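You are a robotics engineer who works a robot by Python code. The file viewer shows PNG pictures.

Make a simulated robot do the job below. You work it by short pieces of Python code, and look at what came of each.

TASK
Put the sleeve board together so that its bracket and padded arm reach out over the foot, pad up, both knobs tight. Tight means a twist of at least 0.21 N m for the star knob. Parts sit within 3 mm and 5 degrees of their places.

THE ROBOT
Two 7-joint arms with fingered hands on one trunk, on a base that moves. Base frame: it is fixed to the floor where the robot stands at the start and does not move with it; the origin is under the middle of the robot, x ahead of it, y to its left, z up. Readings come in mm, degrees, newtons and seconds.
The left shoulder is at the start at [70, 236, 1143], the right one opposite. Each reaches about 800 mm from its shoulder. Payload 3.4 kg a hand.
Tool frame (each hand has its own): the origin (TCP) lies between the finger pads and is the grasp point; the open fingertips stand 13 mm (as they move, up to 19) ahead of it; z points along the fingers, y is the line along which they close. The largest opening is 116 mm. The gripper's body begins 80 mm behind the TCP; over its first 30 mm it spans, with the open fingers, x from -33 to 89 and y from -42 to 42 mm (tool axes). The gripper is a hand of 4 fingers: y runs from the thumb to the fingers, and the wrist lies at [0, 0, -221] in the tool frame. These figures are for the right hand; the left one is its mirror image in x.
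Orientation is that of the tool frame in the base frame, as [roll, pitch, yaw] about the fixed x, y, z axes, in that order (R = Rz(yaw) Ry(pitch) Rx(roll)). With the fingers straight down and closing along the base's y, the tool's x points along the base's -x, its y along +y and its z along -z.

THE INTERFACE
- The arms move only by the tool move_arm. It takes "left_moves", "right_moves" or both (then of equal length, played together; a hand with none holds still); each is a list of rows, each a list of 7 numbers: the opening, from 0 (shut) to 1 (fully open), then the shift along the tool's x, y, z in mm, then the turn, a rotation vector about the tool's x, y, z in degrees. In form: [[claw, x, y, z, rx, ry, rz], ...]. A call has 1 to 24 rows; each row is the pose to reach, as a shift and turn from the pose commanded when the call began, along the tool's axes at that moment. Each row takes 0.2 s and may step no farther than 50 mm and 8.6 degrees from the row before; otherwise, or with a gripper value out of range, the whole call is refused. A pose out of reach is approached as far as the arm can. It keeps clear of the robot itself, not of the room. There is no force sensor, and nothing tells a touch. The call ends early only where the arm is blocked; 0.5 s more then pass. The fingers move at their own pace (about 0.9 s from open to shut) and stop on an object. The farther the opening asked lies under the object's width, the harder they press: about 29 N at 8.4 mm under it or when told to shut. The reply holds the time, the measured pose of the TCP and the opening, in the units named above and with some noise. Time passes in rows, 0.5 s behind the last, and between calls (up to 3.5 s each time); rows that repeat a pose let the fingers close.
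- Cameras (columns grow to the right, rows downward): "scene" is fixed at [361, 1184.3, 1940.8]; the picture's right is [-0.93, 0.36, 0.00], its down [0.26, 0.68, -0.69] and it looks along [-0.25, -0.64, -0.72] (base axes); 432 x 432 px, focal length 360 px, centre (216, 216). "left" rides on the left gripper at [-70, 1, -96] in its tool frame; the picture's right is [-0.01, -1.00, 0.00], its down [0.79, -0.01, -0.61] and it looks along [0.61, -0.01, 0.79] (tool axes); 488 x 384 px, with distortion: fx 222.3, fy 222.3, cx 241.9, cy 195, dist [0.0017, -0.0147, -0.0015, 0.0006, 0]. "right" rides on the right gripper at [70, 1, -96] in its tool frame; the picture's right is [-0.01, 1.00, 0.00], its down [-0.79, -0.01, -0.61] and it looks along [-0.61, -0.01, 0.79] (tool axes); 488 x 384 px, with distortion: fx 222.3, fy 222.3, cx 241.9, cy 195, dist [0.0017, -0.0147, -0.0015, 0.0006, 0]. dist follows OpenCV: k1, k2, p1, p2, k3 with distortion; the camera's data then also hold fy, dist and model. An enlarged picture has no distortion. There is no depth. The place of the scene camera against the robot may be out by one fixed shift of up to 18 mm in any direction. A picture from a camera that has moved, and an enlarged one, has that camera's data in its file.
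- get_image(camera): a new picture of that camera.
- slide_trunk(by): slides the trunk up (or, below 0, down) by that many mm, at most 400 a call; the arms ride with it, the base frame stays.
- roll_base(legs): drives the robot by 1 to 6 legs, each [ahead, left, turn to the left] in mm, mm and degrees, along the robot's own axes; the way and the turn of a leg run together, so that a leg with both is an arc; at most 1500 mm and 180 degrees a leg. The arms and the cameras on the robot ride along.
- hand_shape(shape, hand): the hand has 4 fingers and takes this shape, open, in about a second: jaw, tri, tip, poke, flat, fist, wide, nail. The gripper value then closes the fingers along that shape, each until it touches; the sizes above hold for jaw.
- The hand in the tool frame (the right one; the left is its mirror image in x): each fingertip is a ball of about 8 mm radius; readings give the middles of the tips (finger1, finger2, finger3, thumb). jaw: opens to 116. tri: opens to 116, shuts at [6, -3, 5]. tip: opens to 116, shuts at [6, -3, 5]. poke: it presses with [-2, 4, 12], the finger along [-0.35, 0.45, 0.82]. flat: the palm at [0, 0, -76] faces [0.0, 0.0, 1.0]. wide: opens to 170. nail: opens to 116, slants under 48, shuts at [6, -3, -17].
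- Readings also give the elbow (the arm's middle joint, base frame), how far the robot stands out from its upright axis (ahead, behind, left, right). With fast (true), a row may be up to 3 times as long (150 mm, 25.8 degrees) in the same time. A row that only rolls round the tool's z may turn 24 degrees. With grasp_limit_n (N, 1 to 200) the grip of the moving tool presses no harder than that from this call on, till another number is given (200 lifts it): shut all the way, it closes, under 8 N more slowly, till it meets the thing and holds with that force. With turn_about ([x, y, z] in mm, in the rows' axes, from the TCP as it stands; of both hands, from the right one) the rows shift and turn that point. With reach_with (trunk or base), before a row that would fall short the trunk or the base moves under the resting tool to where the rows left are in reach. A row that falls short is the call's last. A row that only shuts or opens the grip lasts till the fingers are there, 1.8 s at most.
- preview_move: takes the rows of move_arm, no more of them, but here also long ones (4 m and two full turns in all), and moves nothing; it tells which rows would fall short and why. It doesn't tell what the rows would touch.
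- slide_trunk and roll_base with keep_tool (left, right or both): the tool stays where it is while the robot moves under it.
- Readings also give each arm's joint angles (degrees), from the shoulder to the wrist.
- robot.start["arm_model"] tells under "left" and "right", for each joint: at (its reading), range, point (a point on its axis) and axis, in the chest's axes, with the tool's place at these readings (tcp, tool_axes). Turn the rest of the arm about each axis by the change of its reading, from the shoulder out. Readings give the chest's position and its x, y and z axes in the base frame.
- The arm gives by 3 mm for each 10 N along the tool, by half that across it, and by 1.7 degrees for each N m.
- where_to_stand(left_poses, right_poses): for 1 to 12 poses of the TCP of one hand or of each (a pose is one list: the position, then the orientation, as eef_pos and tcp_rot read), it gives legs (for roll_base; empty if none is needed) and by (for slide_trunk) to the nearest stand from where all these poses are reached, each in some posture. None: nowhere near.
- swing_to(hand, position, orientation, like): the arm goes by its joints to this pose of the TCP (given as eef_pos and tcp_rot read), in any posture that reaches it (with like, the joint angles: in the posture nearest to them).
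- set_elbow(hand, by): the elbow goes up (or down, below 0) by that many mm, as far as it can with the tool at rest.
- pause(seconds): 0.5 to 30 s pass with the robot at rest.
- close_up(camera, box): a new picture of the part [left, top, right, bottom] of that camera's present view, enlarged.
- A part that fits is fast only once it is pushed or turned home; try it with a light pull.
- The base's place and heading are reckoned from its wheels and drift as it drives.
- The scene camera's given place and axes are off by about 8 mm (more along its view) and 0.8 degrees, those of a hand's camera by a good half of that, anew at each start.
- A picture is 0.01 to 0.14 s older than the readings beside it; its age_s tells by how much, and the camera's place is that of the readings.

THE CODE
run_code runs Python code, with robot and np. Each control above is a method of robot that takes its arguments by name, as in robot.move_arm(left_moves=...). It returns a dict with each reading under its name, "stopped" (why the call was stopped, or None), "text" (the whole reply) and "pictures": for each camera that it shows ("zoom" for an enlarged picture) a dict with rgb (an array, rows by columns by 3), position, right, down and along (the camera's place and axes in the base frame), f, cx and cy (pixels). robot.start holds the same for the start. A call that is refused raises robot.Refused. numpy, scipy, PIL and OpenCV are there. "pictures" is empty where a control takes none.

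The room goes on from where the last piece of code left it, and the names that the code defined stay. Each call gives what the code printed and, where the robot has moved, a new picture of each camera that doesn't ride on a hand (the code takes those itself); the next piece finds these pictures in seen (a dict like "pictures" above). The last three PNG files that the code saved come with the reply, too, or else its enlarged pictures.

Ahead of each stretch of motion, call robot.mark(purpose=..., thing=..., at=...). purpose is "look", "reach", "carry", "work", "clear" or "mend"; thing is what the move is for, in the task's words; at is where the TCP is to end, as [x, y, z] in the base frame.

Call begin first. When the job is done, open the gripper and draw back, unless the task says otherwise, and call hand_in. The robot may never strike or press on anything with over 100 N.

Request:
begin()

```text
The code runs in /workdir/runs/start0.
time: 0.0
left_eef_pos: [309.3, 396.6, 1083.9]
left_tcp_rot: [180.0, 0.0, 179.9]
left_opening: 116.1
left_shape: jaw
left_fingertips: [[-19.2, 66.2, 3.9], [19.5, 65.9, 4.9], [18.6, -65.5, 5.3], [-19.3, -65.7, 4.7]]
left_joint angles: [35.3, 120.2, -16.5, 122.6, -57.5, 94.3, -69.8]
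left_elbow: [15.2, 476.5, 1266.1]
right_eef_pos: [284.6, 5.7, 992.3]
right_tcp_rot: [-179.9, -0.1, 179.9]
right_opening: 115.9
right_shape: jaw
right_fingertips: [[18.4, 66.4, 4.7], [-19.2, 65.7, 5.1], [-18.9, -66.1, 5.4], [19.2, -66.3, 5.3]]
right_joint angles: [94.0, 17.6, -79.4, 122.5, 99.7, -97.8, 15.9]
right_elbow: [339.2, -293.4, 1165.9]
trunk travel left (down, up): [-650.0, 290.0]
robot x, y, heading: [1.5, -2.2, 0.1]
stands out: [406.0, 263.0, 552.0, 353.0]
chest position: [1.5, 1.0, 1143.2]
chest axes: [[1.0, 0.0, -0.0017], [0.0, 1.0, -0.0013], [0.0017, 0.0013, 1.0]]
at 0 s; pictures: scene
```

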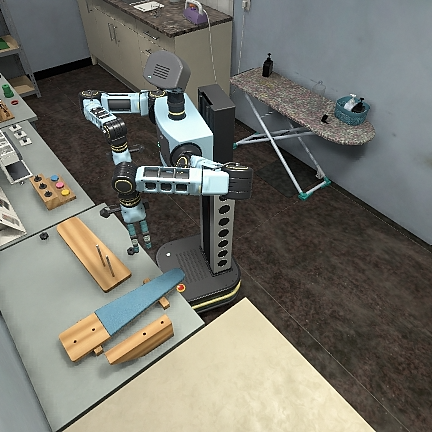

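```python
print(robot.start.keys())
for k,v in robot.start.items():
    if k not in('pictures','text'): print(k,v)
from PIL import Image
def show(p,name,scale=1):
    im=Image.fromarray(p['rgb']); 
    if scale!=1: im=im.resize((int(im.width*scale),int(im.height*scale)),Image.LANCZOS)
    im.save(name)
def meta(p): return {k:v for k,v in p.items() if k!='rgb'}
S0=robot.start['pictures']['scene']; print(meta(S0))
z=robot.close_up(camera='scene',box=[20,190,220,390]); print(z['text']); Z0=z['pictures']['zoom']; print(meta(Z0),Z0['rgb'].shape); show(Z0,'z0.png')
l=robot.get_image(camera='left'); L0=l['pictures']['left']; print(meta(L0)); show(L0,'l0.png',2)
r=robot.get_image(camera='right'); R0=r['pictures']['right']; print(meta(R0)); show(R0,'r0.png',2)
```

```text
dict_keys(['stopped', 'text', 'time', 'left_eef_pos', 'left_tcp_rot', 'left_opening', 'left_shape', 'left_fingertips', 'left_joint angles', 'left_elbow', 'right_eef_pos', 'right_tcp_rot', 'right_opening', 'right_shape', 'right_fingertips', 'right_joint angles', 'right_elbow', 'trunk travel left (down, up)', 'robot x, y, heading', 'stands out', 'chest position', 'chest axes', 'pictures', 'arm_model'])
stopped None
time 0.0
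left_eef_pos [309.3, 396.6, 1083.9]
left_tcp_rot [180.0, 0.0, 179.9]
left_opening 116.1
left_shape jaw
left_fingertips [[-19.2, 66.2, 3.9], [19.5, 65.9, 4.9], [18.6, -65.5, 5.3], [-19.3, -65.7, 4.7]]
left_joint angles [35.3, 120.2, -16.5, 122.6, -57.5, 94.3, -69.8]
left_elbow [15.2, 476.5, 1266.1]
right_eef_pos [284.6, 5.7, 992.3]
right_tcp_rot [-179.9, -0.1, 179.9]
right_opening 115.9
right_shape jaw
right_fingertips [[18.4, 66.4, 4.7], [-19.2, 65.7, 5.1], [-18.9, -66.1, 5.4], [19.2, -66.3, 5.3]]
right_joint angles [94.0, 17.6, -79.4, 122.5, 99.7, -97.8, 15.9]
right_elbow [339.2, -293.4, 1165.9]
trunk travel left (down, up) [-650.0, 290.0]
robot x, y, heading [1.5, -2.2, 0.1]
stands out [406.0, 263.0, 552.0, 353.0]
chest position [1.5, 1.0, 1143.2]
chest axes [[1.0, 0.0, -0.0017], [0.0, 1.0, -0.0013], [0.0017, 0.0013, 1.0]]
arm_model {'left': {'at': [35.29, 120.25, -16.5, 122.56, -57.48, 94.35, -69.78], 'range': [[-66.0, 170.0], [-23.0, 147.0], [-147.0, 147.0], [2.0, 144.0], [-164.0, 164.0], [-115.0, 115.0], [-172.0, 172.0]], 'point': [[68.0, 167.7, 0.4], [68.0, 234.6, 0.5], [44.1, 305.4, 34.3], [14.7, 474.8, 123.3], [112.8, 464.4, 146.3], [305.9, 393.3, 162.4], [306.0, 393.4, 107.4]], 'axis': [[0.0, -1.0, -0.0013], [0.8153, -0.0008, 0.5791], [0.2917, -0.8633, -0.4118], [0.2481, 0.4841, -0.8391], [-0.9356, 0.3444, -0.0779], [0.3452, 0.9385, 0.0028], [-0.0029, -0.0019, 1.0]], 'slides': [False, False, False, False, False, False, False], 'tcp': [306.5, 393.7, -59.0], 'tool_axes': [[-1.0, -0.0004, -0.0029], [-0.0004, 1.0, 0.0019], [0.0029, 0.0019, -1.0]]}, 'right': {'at': [94.03, 17.6, -79.37, 122.53, 99.65, -97.84, 15.91], 'range': [[-66.0, 170.0], [-23.0, 147.0], [-147.0, 147.0], [2.0, 144.0], [-164.0, 164.0], [-115.0, 115.0], [-172.0, 172.0]], 'point': [[68.0, -170.7, 0.0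], [68.0, -237.6, -0.1], [146.0, -262.4, 5.5], [336.2, -293.5, 24.5], [337.0, -193.9, 42.7], [280.8, 2.7, 71.1], [280.9, 2.8, 16.1]], 'axis': [[0.0, -1.0, -0.0013], [0.0721, 0.0013, -0.9974], [0.9507, -0.3024, 0.0683], [-0.1265, -0.1772, 0.976], [-0.2725, 0.9523, 0.1375], [0.9615, 0.2747, 0.0027], [0.0022, 0.0019, -1.0]], 'slides': [False, False, False, False, False, False, False], 'tcp': [281.3, 3.1, -150.3], 'tool_axes': [[-1.0, -0.0007, -0.0022], [-0.0007, 1.0, 0.0019], [0.0022, 0.0019, -1.0]]}}
{'position': array([ 361. , 1184.3, 1940.8]), 'right': array([-0.9343,  0.3565,  0.    ]), 'down': array([ 0.258 ,  0.676 , -0.6903]), 'along': array([-0.2461, -0.6449, -0.7235]), 'f': 359.8, 'cx': 216.0, 'cy': 216.0, 'age_s': 0.114}
2.16 times; it has an f, cx and cy of its own
{'position': array([ 361. , 1184.3, 1940.8]), 'right': array([-0.9343,  0.3565,  0.    ]), 'down': array([ 0.258 ,  0.676 , -0.6903]), 'along': array([-0.2461, -0.6449, -0.7235]), 'f': 777.2, 'cx': 423.4, 'cy': 56.2, 'age_s': 0.114} (432, 432, 3)
{'position': array([ 380.1,  398.5, 1178.5]), 'right': array([ 0.0105, -1.    ,  0.0016]), 'down': array([-0.795 , -0.0073,  0.6065]), 'along': array([-0.6064, -0.0077, -0.7951]), 'f': 222.3, 'cx': 241.9, 'cy': 195.0, 'fy': 222.3, 'dist': array([ 0.0017, -0.0147, -0.0015,  0.0006,  0.    ]), 'model': 'radial', 'age_s': 0.107}
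{'position': array([ 215.4,    6.9, 1088.7]), 'right': array([ 7.8e-03,  1.0e+00, -9.0e-04]), 'down': array([ 0.7951, -0.0057,  0.6064]), 'along': array([ 0.6064, -0.0054, -0.7951]), 'f': 222.3, 'cx': 241.9, 'cy': 195.0, 'fy': 222.3, 'dist': array([ 0.0017, -0.0147, -0.0015,  0.0006,  0.    ]), 'model': 'radial', 'age_s': 0.088}
at 0 s; pictures: z0.png, l0.png, r0.png
```

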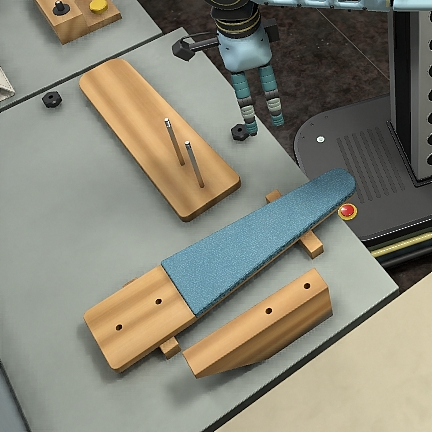

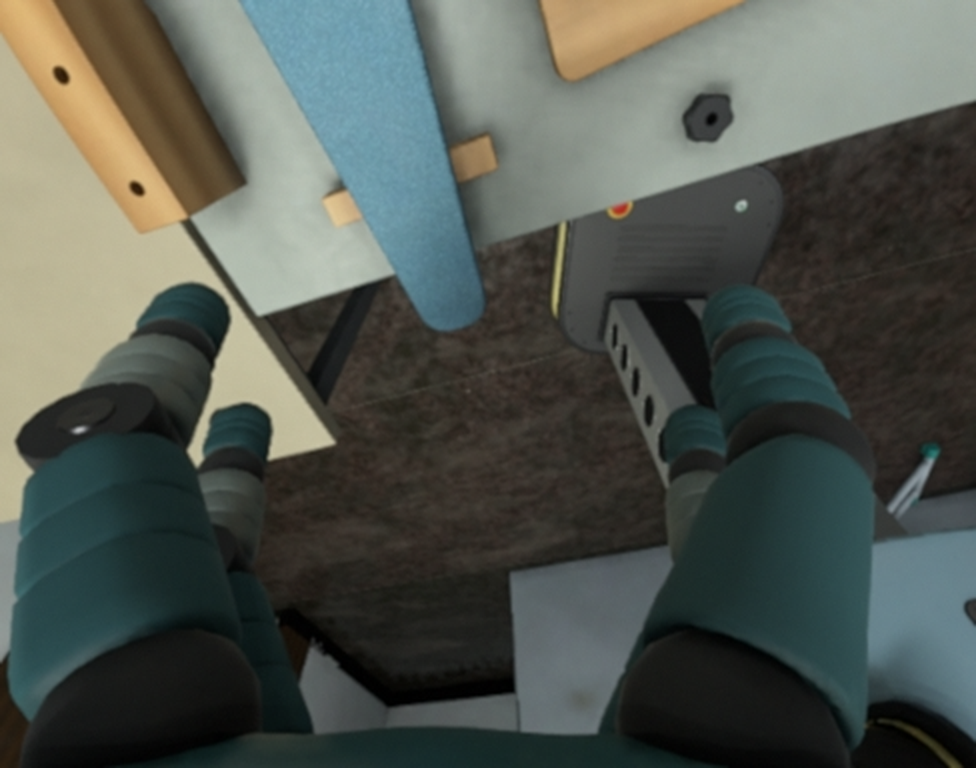

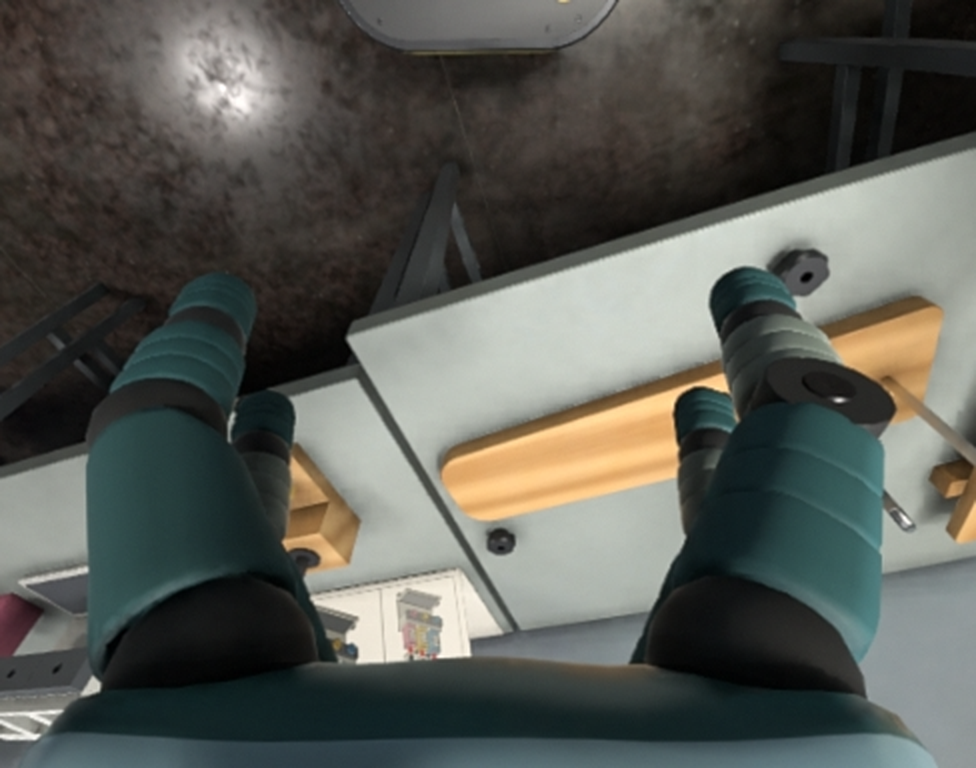

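```python
def zoom(cam,box,name=None,scale=2):
    z=robot.close_up(camera=cam,box=box); p=z['pictures']['zoom']
    if name: show(p,name,scale)
    return p
Za=zoom('scene',[50,210,140,300],'za.png')
Zb=zoom('scene',[95,295,185,385],'zb.png')
Zc=zoom('scene',[50,290,130,370],'zc.png')
```

```text
at 0 s; pictures: za.png, zb.png, zc.png
```

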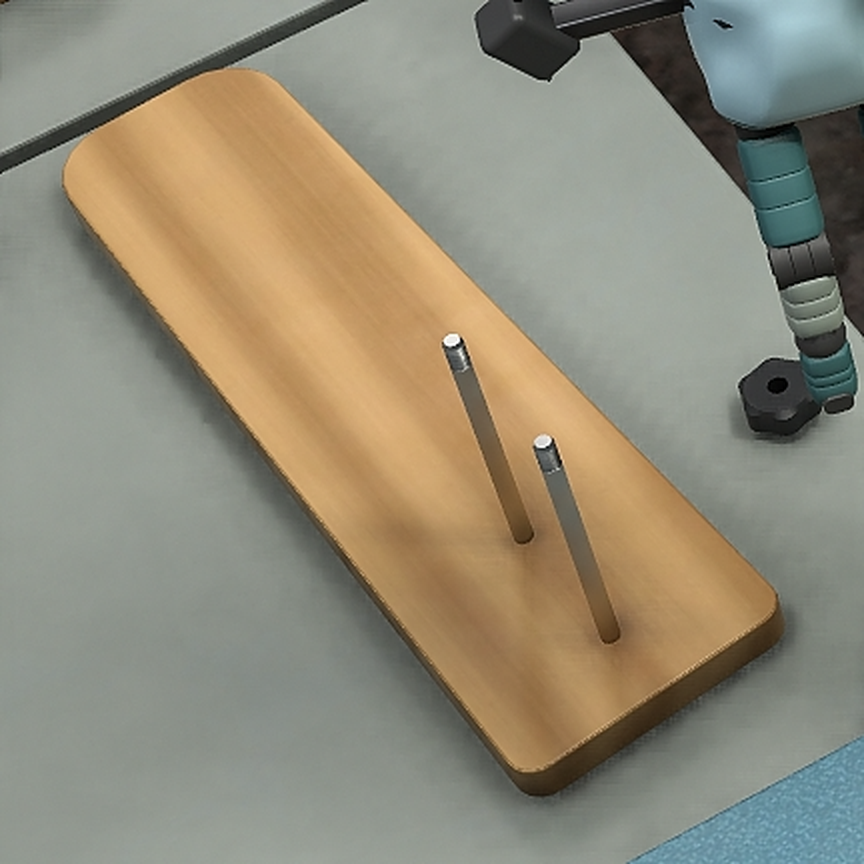

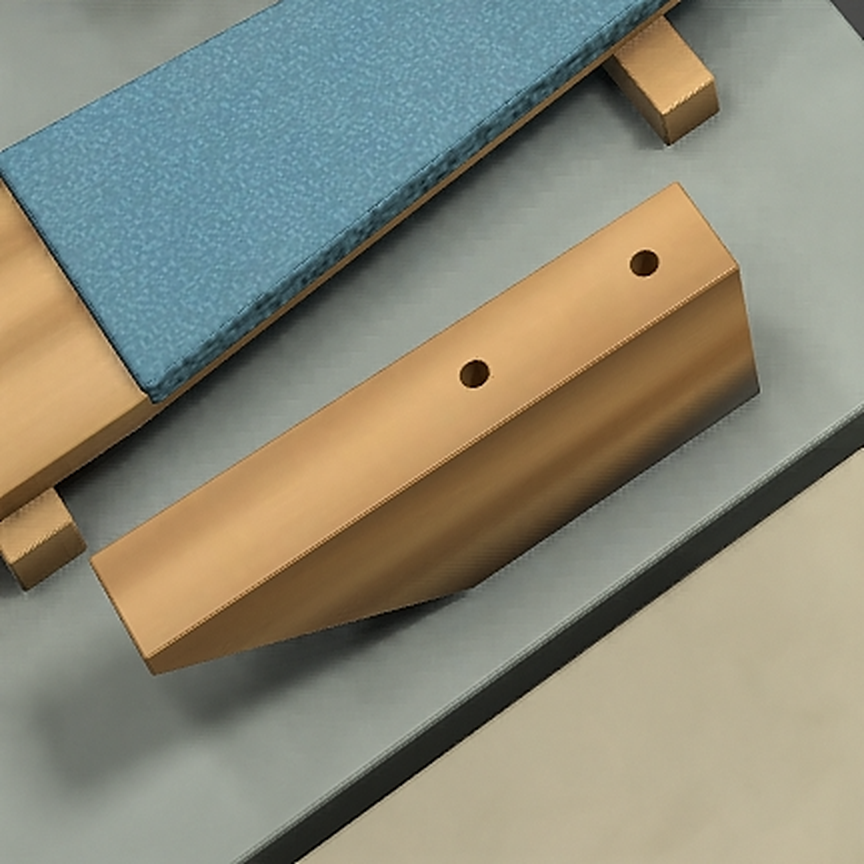

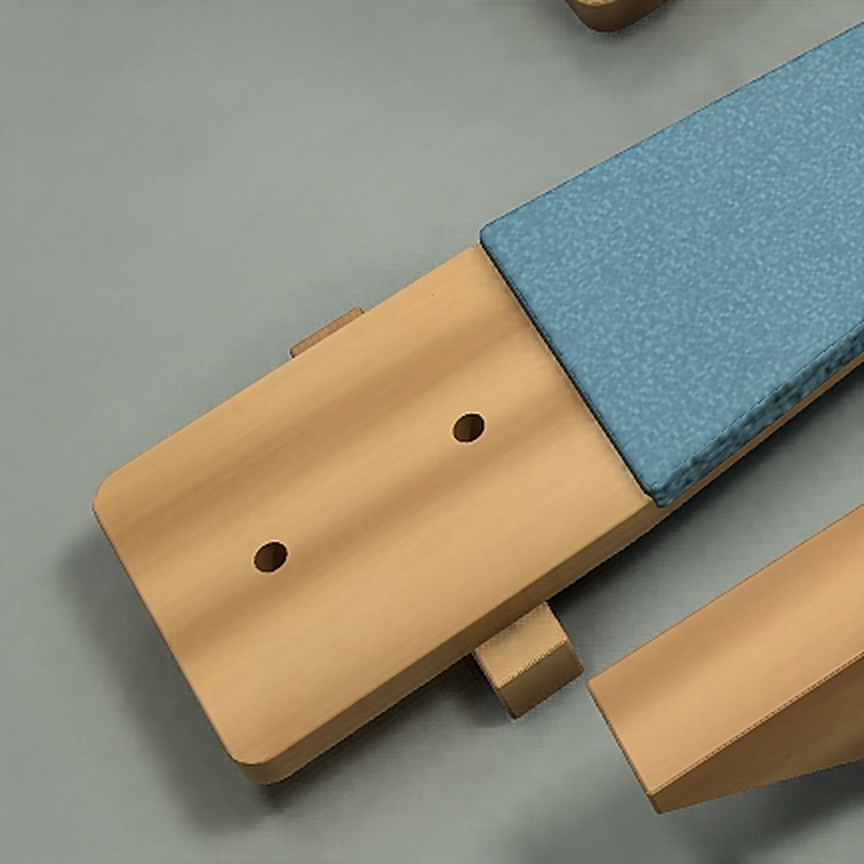

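```python
Zd=zoom('scene',[26,218,62,254],'zd.png')
Ze=zoom('scene',[112,232,148,268],'ze.png')
Zf=zoom('scene',[130,255,200,325],'zf.png')
```

```text
at 0 s; pictures: zd.png, ze.png, zf.png
```

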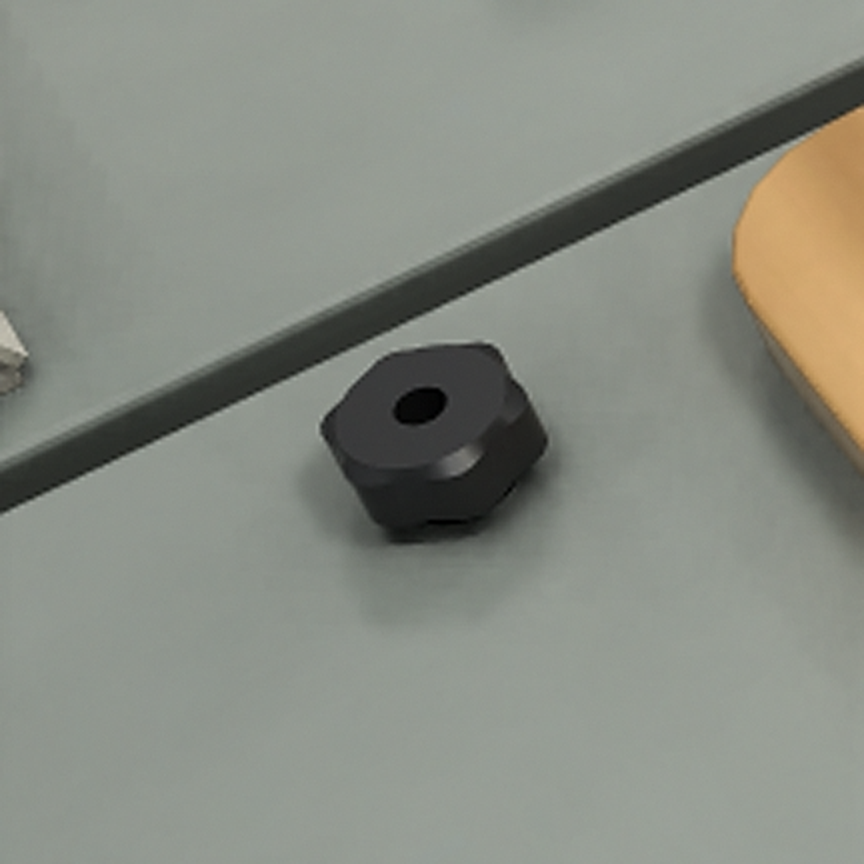

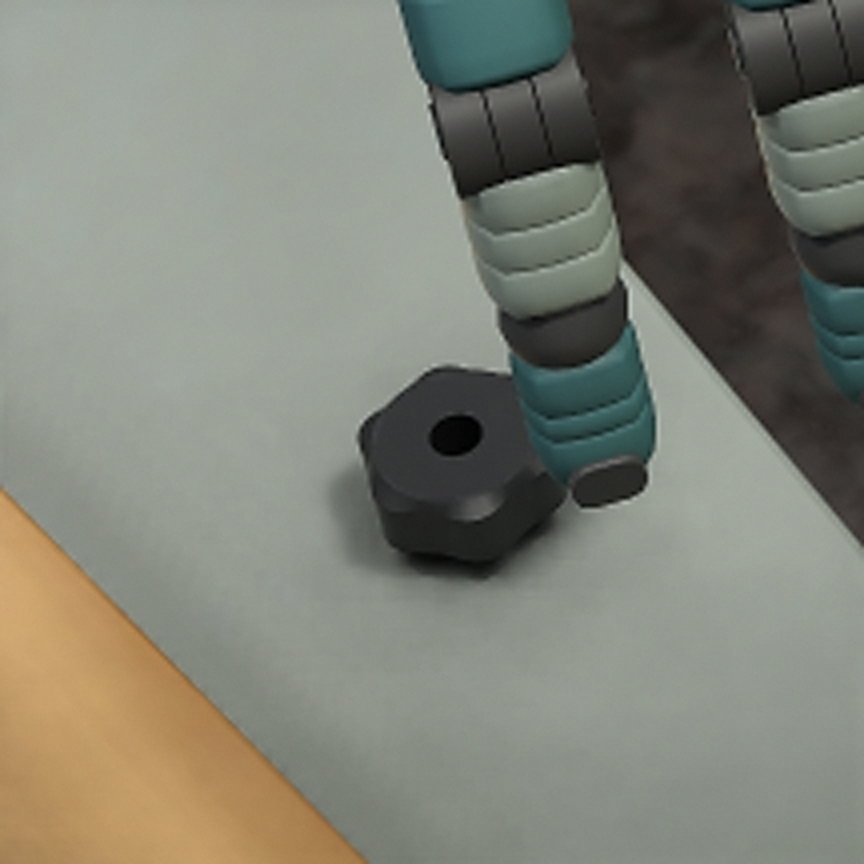

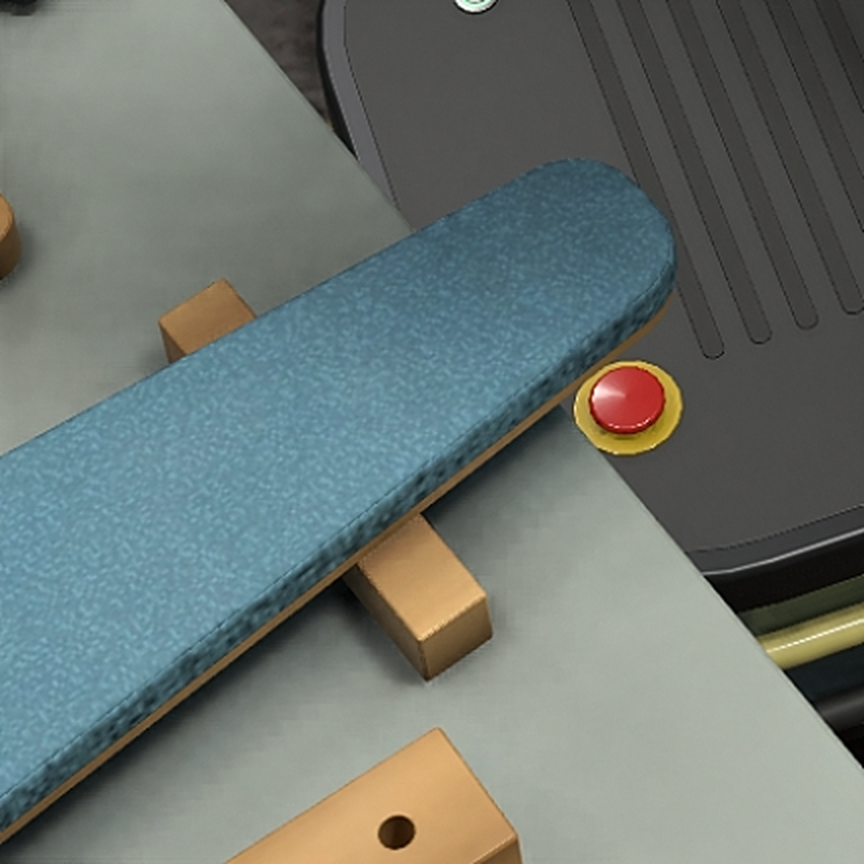

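```python
Lk=zoom('left',[324,29,384,89],'lk.png')
Rk1=zoom('right',[370,106,430,166],'rk1.png')
Rk2=zoom('right',[220,240,280,300],'rk2.png')
print(meta(Lk),Lk['rgb'].shape)
print(meta(Rk1),Rk1['rgb'].shape)
```

```text
{'position': array([ 380.1,  398.5, 1178.5]), 'right': array([ 0.0105, -1.    ,  0.0016]), 'down': array([-0.795 , -0.0073,  0.6065]), 'along': array([-0.6064, -0.0077, -0.7951]), 'f': 1393.7, 'cx': -462.7, 'cy': 1048.8, 'age_s': 0.107} (385, 488, 3)
{'position': array([ 215.4,    6.9, 1088.7]), 'right': array([ 7.8e-03,  1.0e+00, -9.0e-04]), 'down': array([ 0.7951, -0.0057,  0.6064]), 'along': array([ 0.6064, -0.0054, -0.7951]), 'f': 1415.9, 'cx': -767.7, 'cy': 569.4, 'age_s': 0.088} (385, 488, 3)
at 0 s; pictures: lk.png, rk1.png, rk2.png
```

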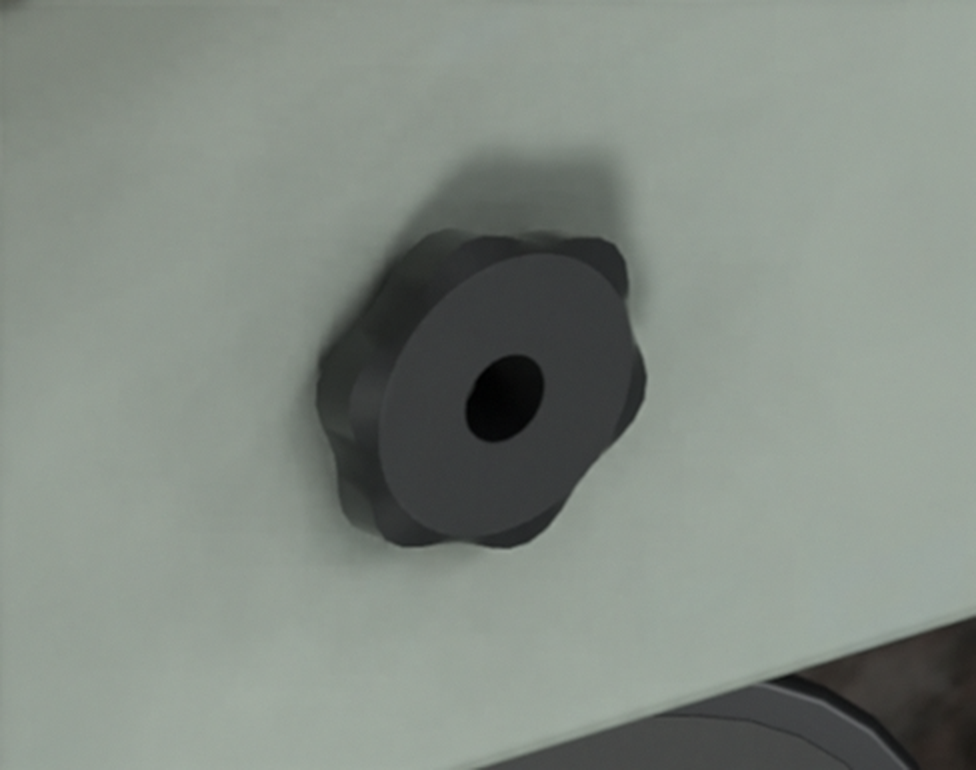

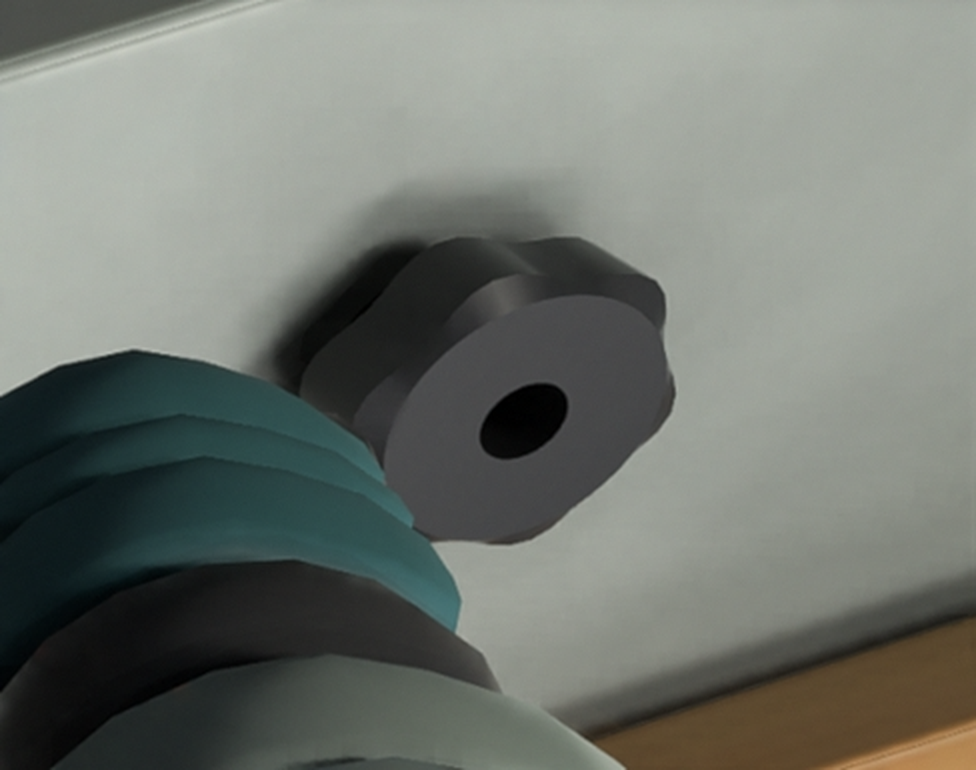

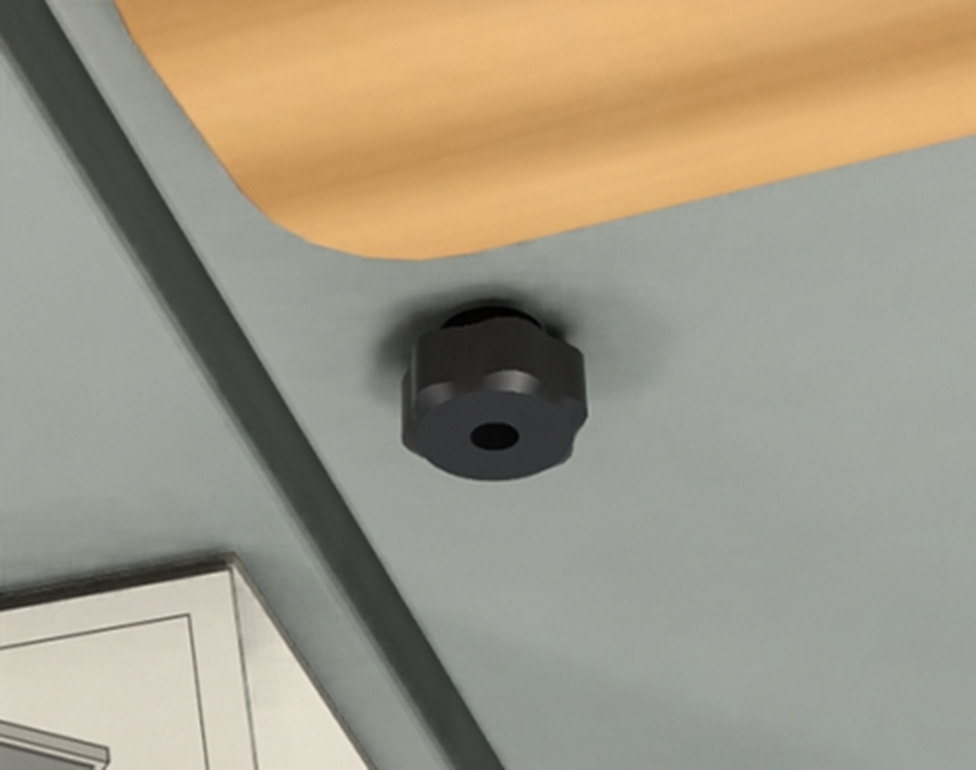

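```python
La=zoom('left',[0,0,150,120],'la.png')
Lb=zoom('left',[150,0,320,135],'lb.png')
Ra=zoom('right',[388,130,488,280],'ra.png')
print(La['rgb'].shape,Lb['rgb'].shape,Ra['rgb'].shape)
```

```text
(385, 488, 3) (385, 488, 3) (385, 488, 3)
at 0 s; pictures: la.png, lb.png, ra.png
```

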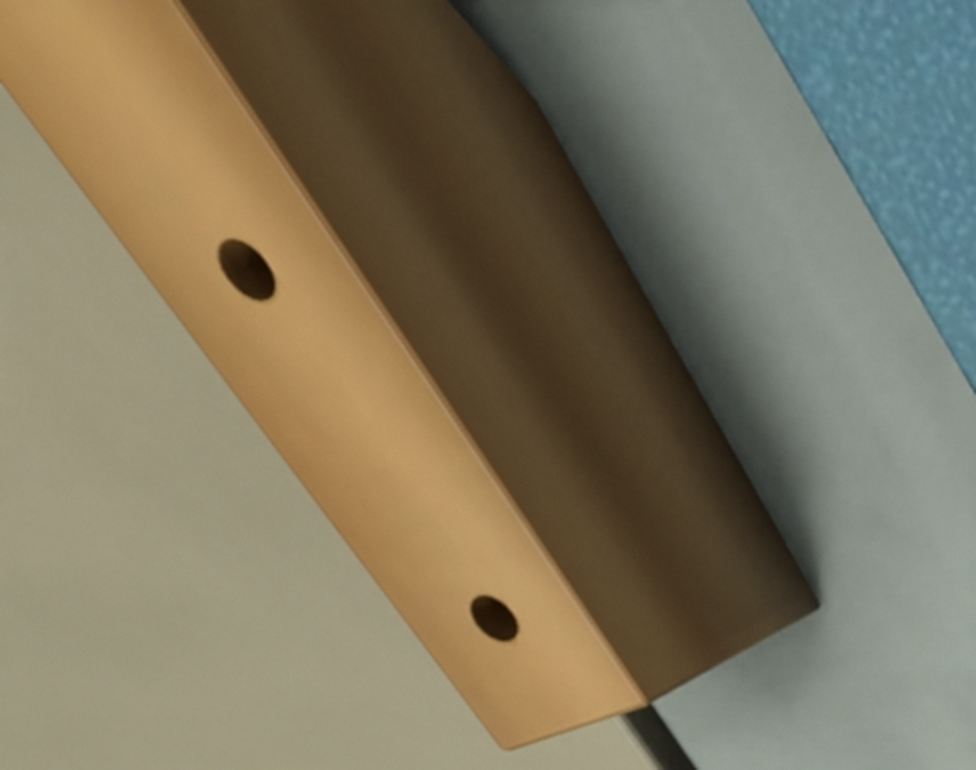

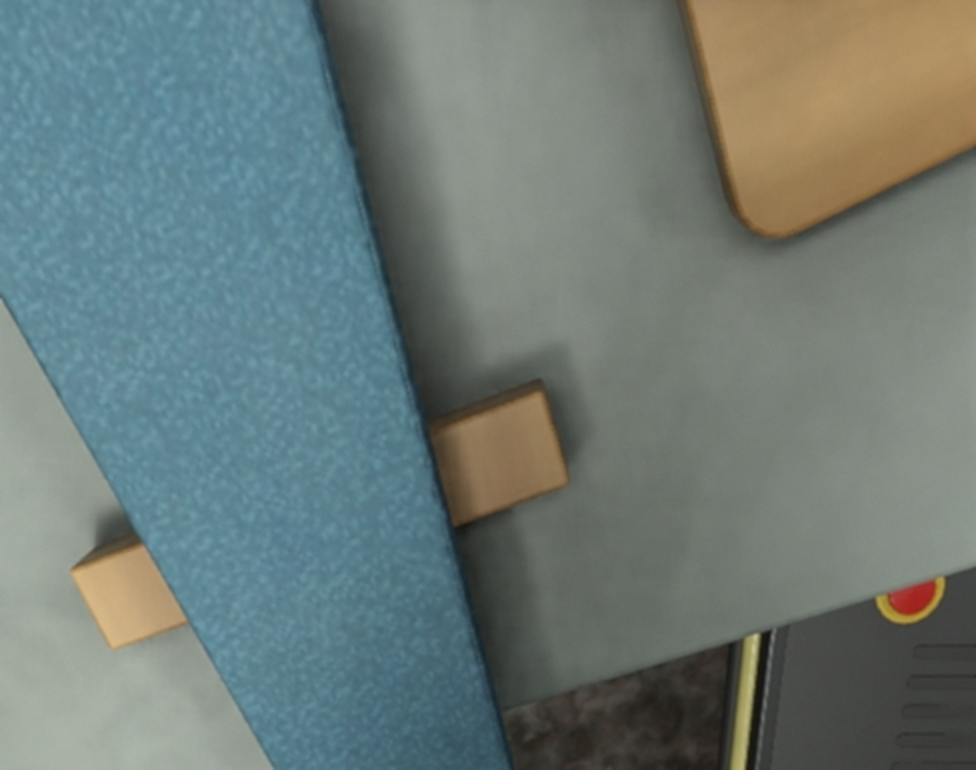

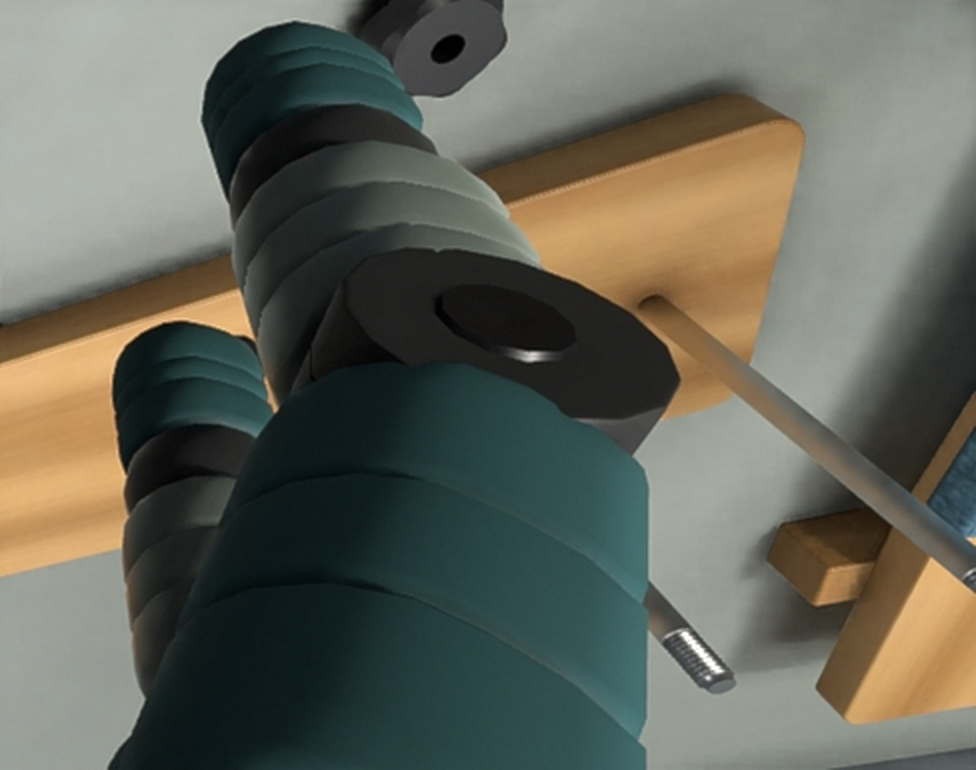

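```python
import cv2
from scipy.spatial.transform import Rotation as Rot
from scipy.optimize import least_squares
np.set_printoptions(precision=2,suppress=True,linewidth=150)
def ray(p,u,v,s=2):
    u=u/s; v=v/s
    x=(u-p['cx'])/p['f']; y=(v-p['cy'])/p.get('fy',p['f'])
    if 'dist' in p:
        K=np.array([[p['f'],0,p['cx']],[0,p['fy'],p['cy']],[0,0,1]])
        x,y=cv2.undistortPoints(np.array([[[u,v]]],float),K,np.array(p['dist']))[0,0]
    d=p['right']*x+p['down']*y+p['along']
    return np.array(p['position'],float),d/np.linalg.norm(d)
def tri(rays):
    A=np.zeros((3,3));b=np.zeros(3)
    for o,d in rays:
        M=np.eye(3)-np.outer(d,d);A+=M;b+=M@o
    X=np.linalg.solve(A,b)
    return X,[round(float(np.linalg.norm(np.cross(X-o,d))),1) for o,d in rays]
def onz(r,z):
    o,d=r; return o+d*(z-o[2])/d[2]
obs={
 'k1':[(Ze,456,434),(Lk,505,398),(Rk1,524,421)],
 'k2':[(Zd,420,405),(Rk2,495,436)],
 'bh_far':[(Zb,474,373.5),(La,247,269)],
 'bh_near':[(Zb,644.5,263),(La,494.5,618)],
 'bc1':[(Zb,679,182),(La,648,706)],
 'bc2':[(Zb,739,267),(La,507,750)],
 'studA_top':[(Za,452,341),(Ra,722,686)],
 'studB_base':[(Za,610,637),(Ra,651,305)],
 'blk1':[(Zf,222,279),(Lb,569,484)],
 'blk2':[(Zf,160,320),(Lb,543,387)],
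 'blk3':[(Zf,486,597),(Lb,113,648)],
 'blk4':[(Zf,424,641),(Lb,72,571)],
}
for k,o in obs.items():
    print(k,*tri([ray(*a) for a in o]))
print(tri([ray(*a) for a in obs['k1'][1:]]))
```

```text
k1 [347.7  227.84 799.78] [12.6, 6.0, 6.8]
k2 [679.94  18.44 795.07] [8.7, 8.7]
bh_far [379.68 632.92 882.2 ] [8.6, 8.6]
bh_near [318.9  614.42 883.4 ] [8.1, 8.1]
bc1 [300.59 589.24 882.85] [8.0, 8.0]
bc2 [290.25 625.7  882.12] [8.0, 8.0]
studA_top [462.91 271.31 925.8 ] [8.6, 8.6]
studB_base [438.12 329.34 800.33] [9.5, 9.5]
blk1 [319.66 388.47 822.  ] [8.0, 8.0]
blk2 [340.64 394.94 818.97] [7.4, 7.4]
blk3 [274.71 516.15 815.89] [7.8, 7.8]
blk4 [294.92 523.45 815.05] [7.6, 7.6]
(array([341.81, 229.23, 796.76]), [0.2, 0.2])
at 0 s; pictures: none, as the robot has not moved
```

```python
Zs=zoom('scene',[82,235,134,287],'zs.png')
Zh=zoom('scene',[95,190,167,262],'zh.png')
Zr=zoom('scene',[75,85,175,185],'zr.png')
```

```text
at 0 s; pictures: zs.png, zh.png, zr.png
```

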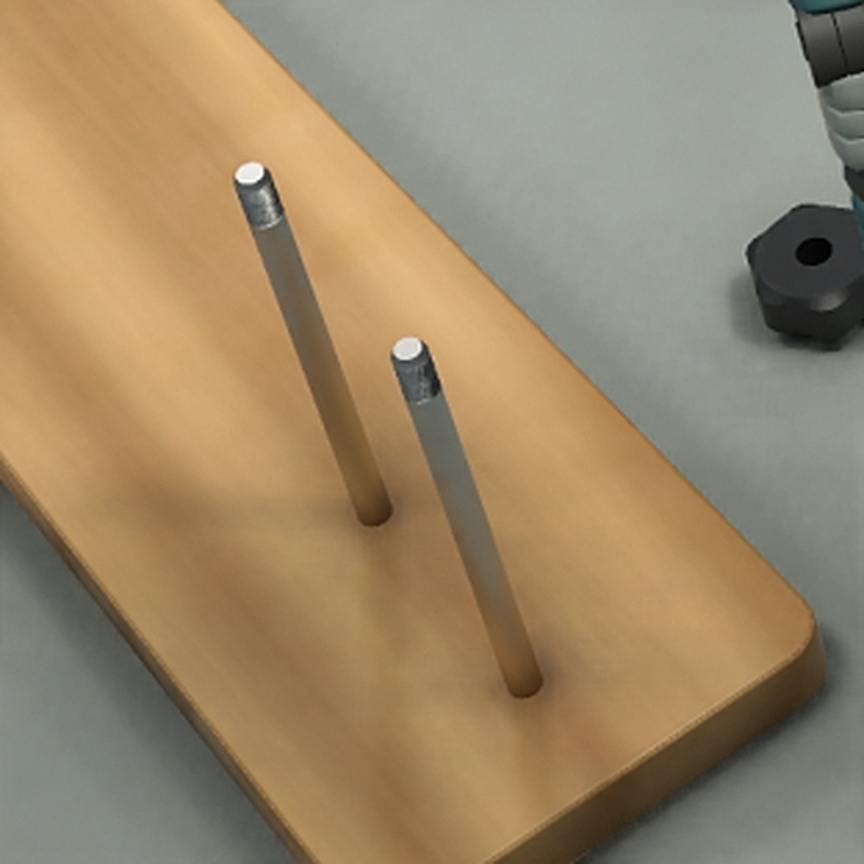

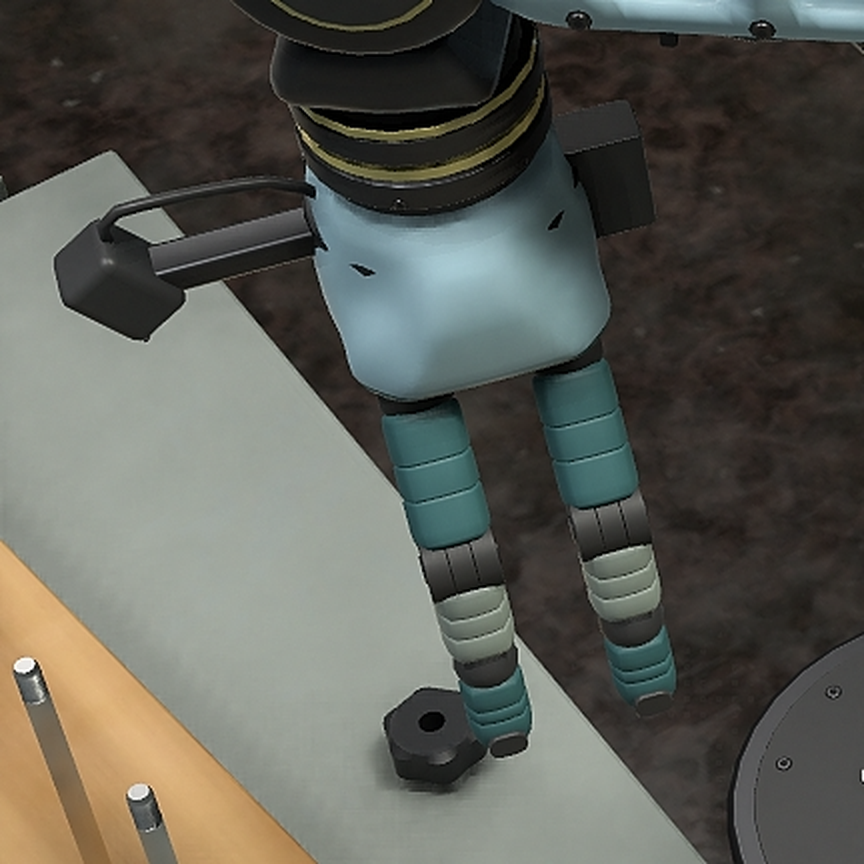

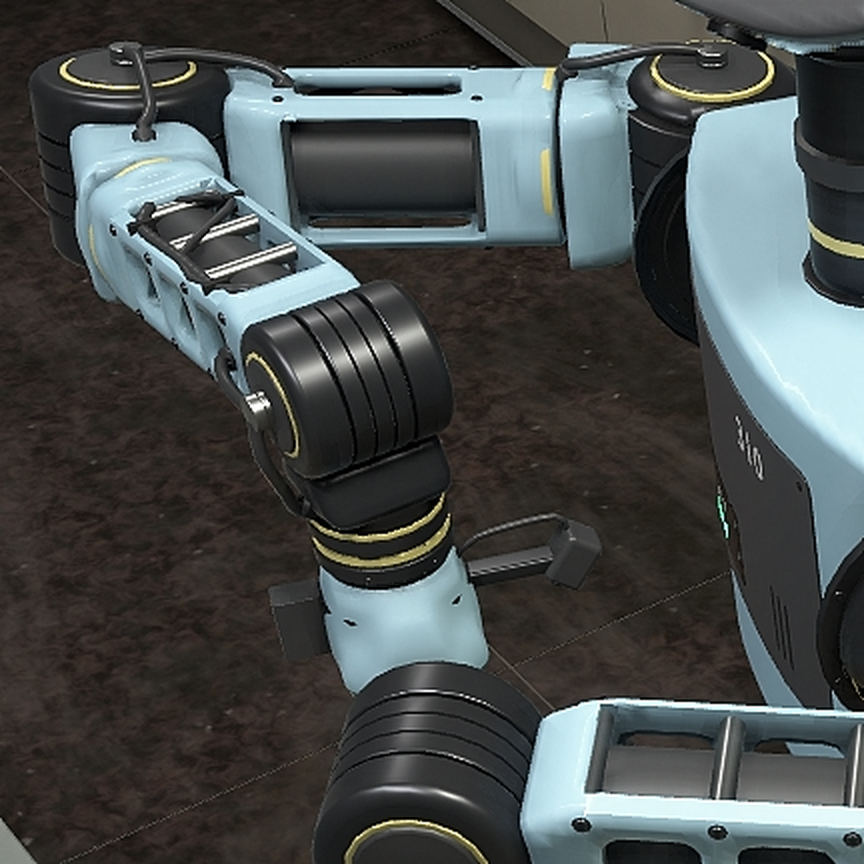

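```python
CAL={'scene':np.zeros(6),'left':np.zeros(6),'right':np.zeros(6)}
def camR(p):
    R=np.array([p['right'],p['down'],p['along']],float).T
    U,_,Vt=np.linalg.svd(R); return U@Vt
def truecam(p,cal=None):
    c=(CAL if cal is None else cal)[p['cam']]
    R=camR(p); o=np.array(p['position'],float)+R@c[:3]
    return o,R@Rot.from_rotvec(np.radians(c[3:])).as_matrix()
def proj(p,X,cal=None,s=2):
    o,R=truecam(p,cal); Y=(np.atleast_2d(X)-o)@R
    x=Y[:,0]/Y[:,2]; y=Y[:,1]/Y[:,2]
    if 'dist' in p:
        k1,k2,p1,p2,k3=p['dist']; r2=x*x+y*y; k=1+k1*r2+k2*r2**2+k3*r2**3
        x,y=x*k+2*p1*x*y+p2*(r2+2*x*x), y*k+p1*(r2+2*y*y)+2*p2*x*y
    return np.squeeze(np.c_[x*p['f']+p['cx'],y*p.get('fy',p['f'])+p['cy']]*s)
def ray(p,u,v,s=2,cal=None):
    u=u/s; v=v/s
    x=(u-p['cx'])/p['f']; y=(v-p['cy'])/p.get('fy',p['f'])
    if 'dist' in p:
        K=np.array([[p['f'],0,p['cx']],[0,p['fy'],p['cy']],[0,0,1]])
        x,y=cv2.undistortPoints(np.array([[[u,v]]],float),K,np.array(p['dist']))[0,0]
    o,R=truecam(p,cal); d=R@np.array([x,y,1]); return o,d/np.linalg.norm(d)
for p in (S0,Z0,Za,Zb,Zc,Zd,Ze,Zf,Zs,Zh,Zr): p['cam']='scene'
for p in (L0,Lk,La,Lb): p['cam']='left'
for p in (R0,Rk1,Rk2,Ra): p['cam']='right'
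def zoom(cam,box,name=None,scale=2):
    z=robot.close_up(camera=cam,box=[int(round(b)) for b in box]); p=z['pictures']['zoom']; p['cam']=cam
    if name: show(p,name,scale)
    return p
def img(cam,name=None,scale=2):
    p=robot.get_image(camera=cam)['pictures'][cam]; p['cam']=cam
    if name: show(p,name,scale)
    return p
def pose(r,h):
    return np.array(r[h+'_eef_pos'],float),Rot.from_euler('xyz',r[h+'_tcp_rot'],degrees=True).as_matrix()
pl,Rl=pose(robot.start,'left'); pr,Rr=pose(robot.start,'right')
tipsL=np.array(robot.start['left_fingertips'])@Rl.T+pl
tipsR=np.array(robot.start['right_fingertips'])@Rr.T+pr
print(proj(L0,tipsL),proj(R0,tipsR),proj(Zh,tipsL))
def overlay(p,name,pts=(),lines=(),circles=(),s=2):
    im=np.array(Image.fromarray(p['rgb']).resize((int(p['rgb'].shape[1]*s),int(p['rgb'].shape[0]*s)),Image.LANCZOS))
    def P(X): return tuple(int(round((c-0.5)*16)) for c in np.clip(proj(p,X,s=s),-2e4,2e4))
    for X in pts: cv2.circle(im,P(X),32,(255,0,0),-1,cv2.LINE_AA,4)
    for a,b in lines: cv2.line(im,P(a),P(b),(255,0,0),1,cv2.LINE_AA,4)
    for c in circles:
        for i in range(len(c)): cv2.line(im,P(c[i-1]),P(c[i]),(255,0,0),1,cv2.LINE_AA,4)
    Image.fromarray(im).save(name)
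def circ(c,r,n=(0,0,1),N=36):
    n=np.array(n,float); n/=np.linalg.norm(n); a=np.cross(n,[1,0.3,0.1]); a/=np.linalg.norm(a); b=np.cross(n,a)
    t=np.linspace(0,2*np.pi,N,endpoint=False); return np.array(c)+r*(np.outer(np.cos(t),a)+np.outer(np.sin(t),b))
overlay(L0,'o1.png',pts=tipsL,circles=[circ(t,8,t-L0['position']) for t in tipsL])
overlay(R0,'o2.png',pts=tipsR,circles=[circ(t,8,t-R0['position']) for t in tipsR])
overlay(Zh,'o3.png',pts=tipsL,circles=[circ(t,8,t-Zh['position']) for t in tipsL])
```

```text
[[219.48 311.28]
 [266.9  426.1 ]
 [703.3  426.51]
 [752.42 314.74]] [[747.08 304.61]
 [700.06 417.56]
 [264.26 418.37]
 [216.9  303.87]] [[557.89 698.42]
 [707.06 657.91]
 [588.07 312.98]
 [451.35 346.54]]
at 0 s; pictures: o1.png, o2.png, o3.png
```

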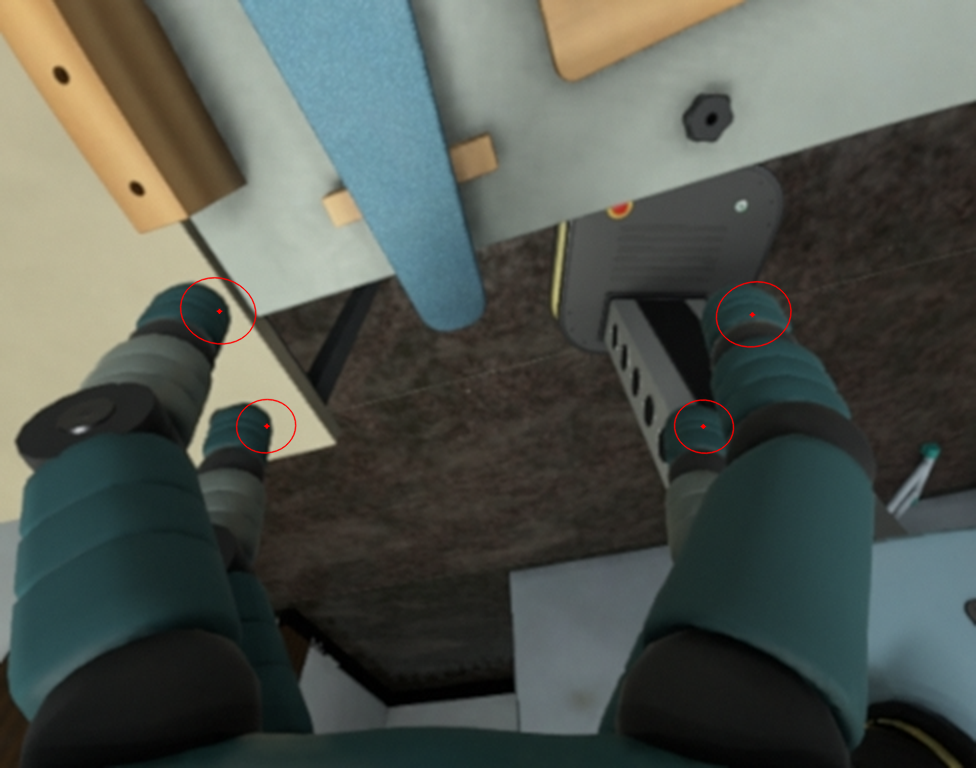

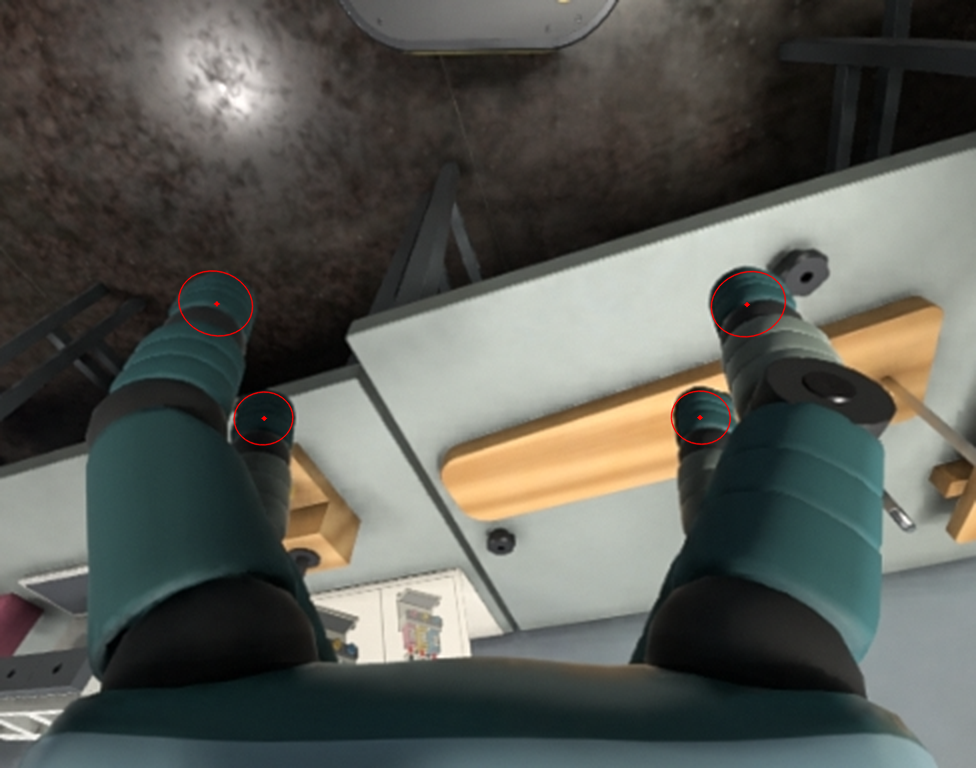

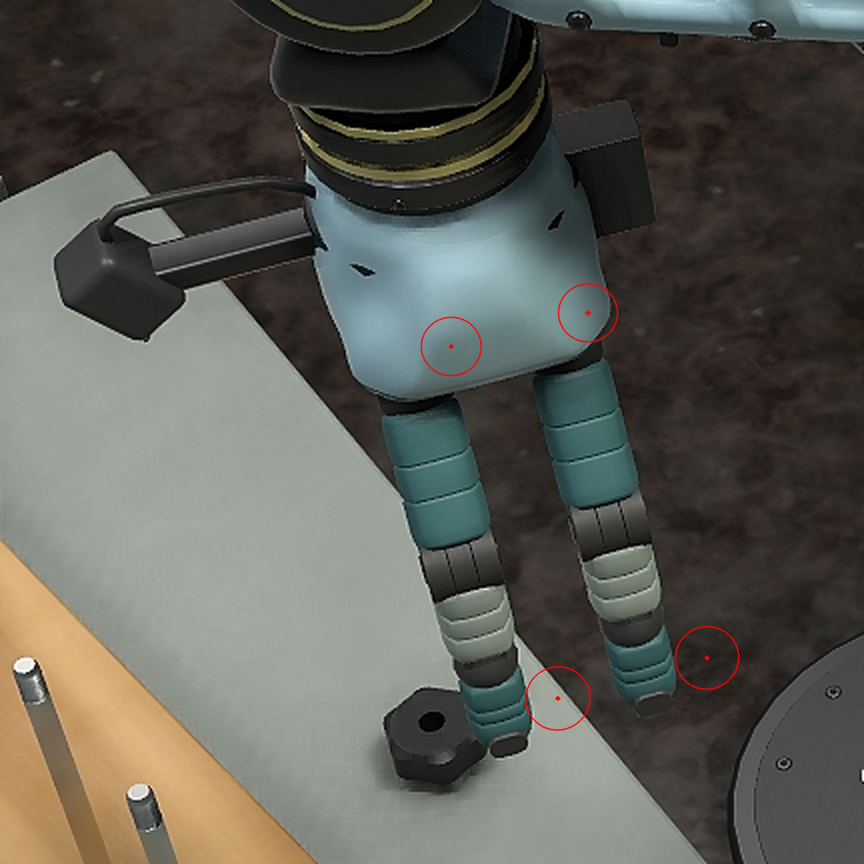

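```python
def mosaic(ims,name,cols=2):
    h,w=ims[0].shape[:2]; rows=(len(ims)+cols-1)//cols
    M=np.zeros((h*rows,w*cols,3),np.uint8)
    for i,a in enumerate(ims): M[i//cols*h:i//cols*h+a.shape[0],i%cols*w:i%cols*w+a.shape[1]]=a
    Image.fromarray(M).save(name)
TL=[zoom('left',[c[0]-30,c[1]-24,c[0]+30,c[1]+24]) for c in [(96,158),(120,214),(348,214),(372,158)]]
TR=[zoom('right',[c[0]-30,c[1]-24,c[0]+30,c[1]+24]) for c in [(374,150),(353,206),(132,208),(108,152)]]
mosaic([p['rgb'] for p in TL],'tl.png'); mosaic([p['rgb'] for p in TR],'tr.png')
```

```text
at 0 s; pictures: tl.png, tr.png
```

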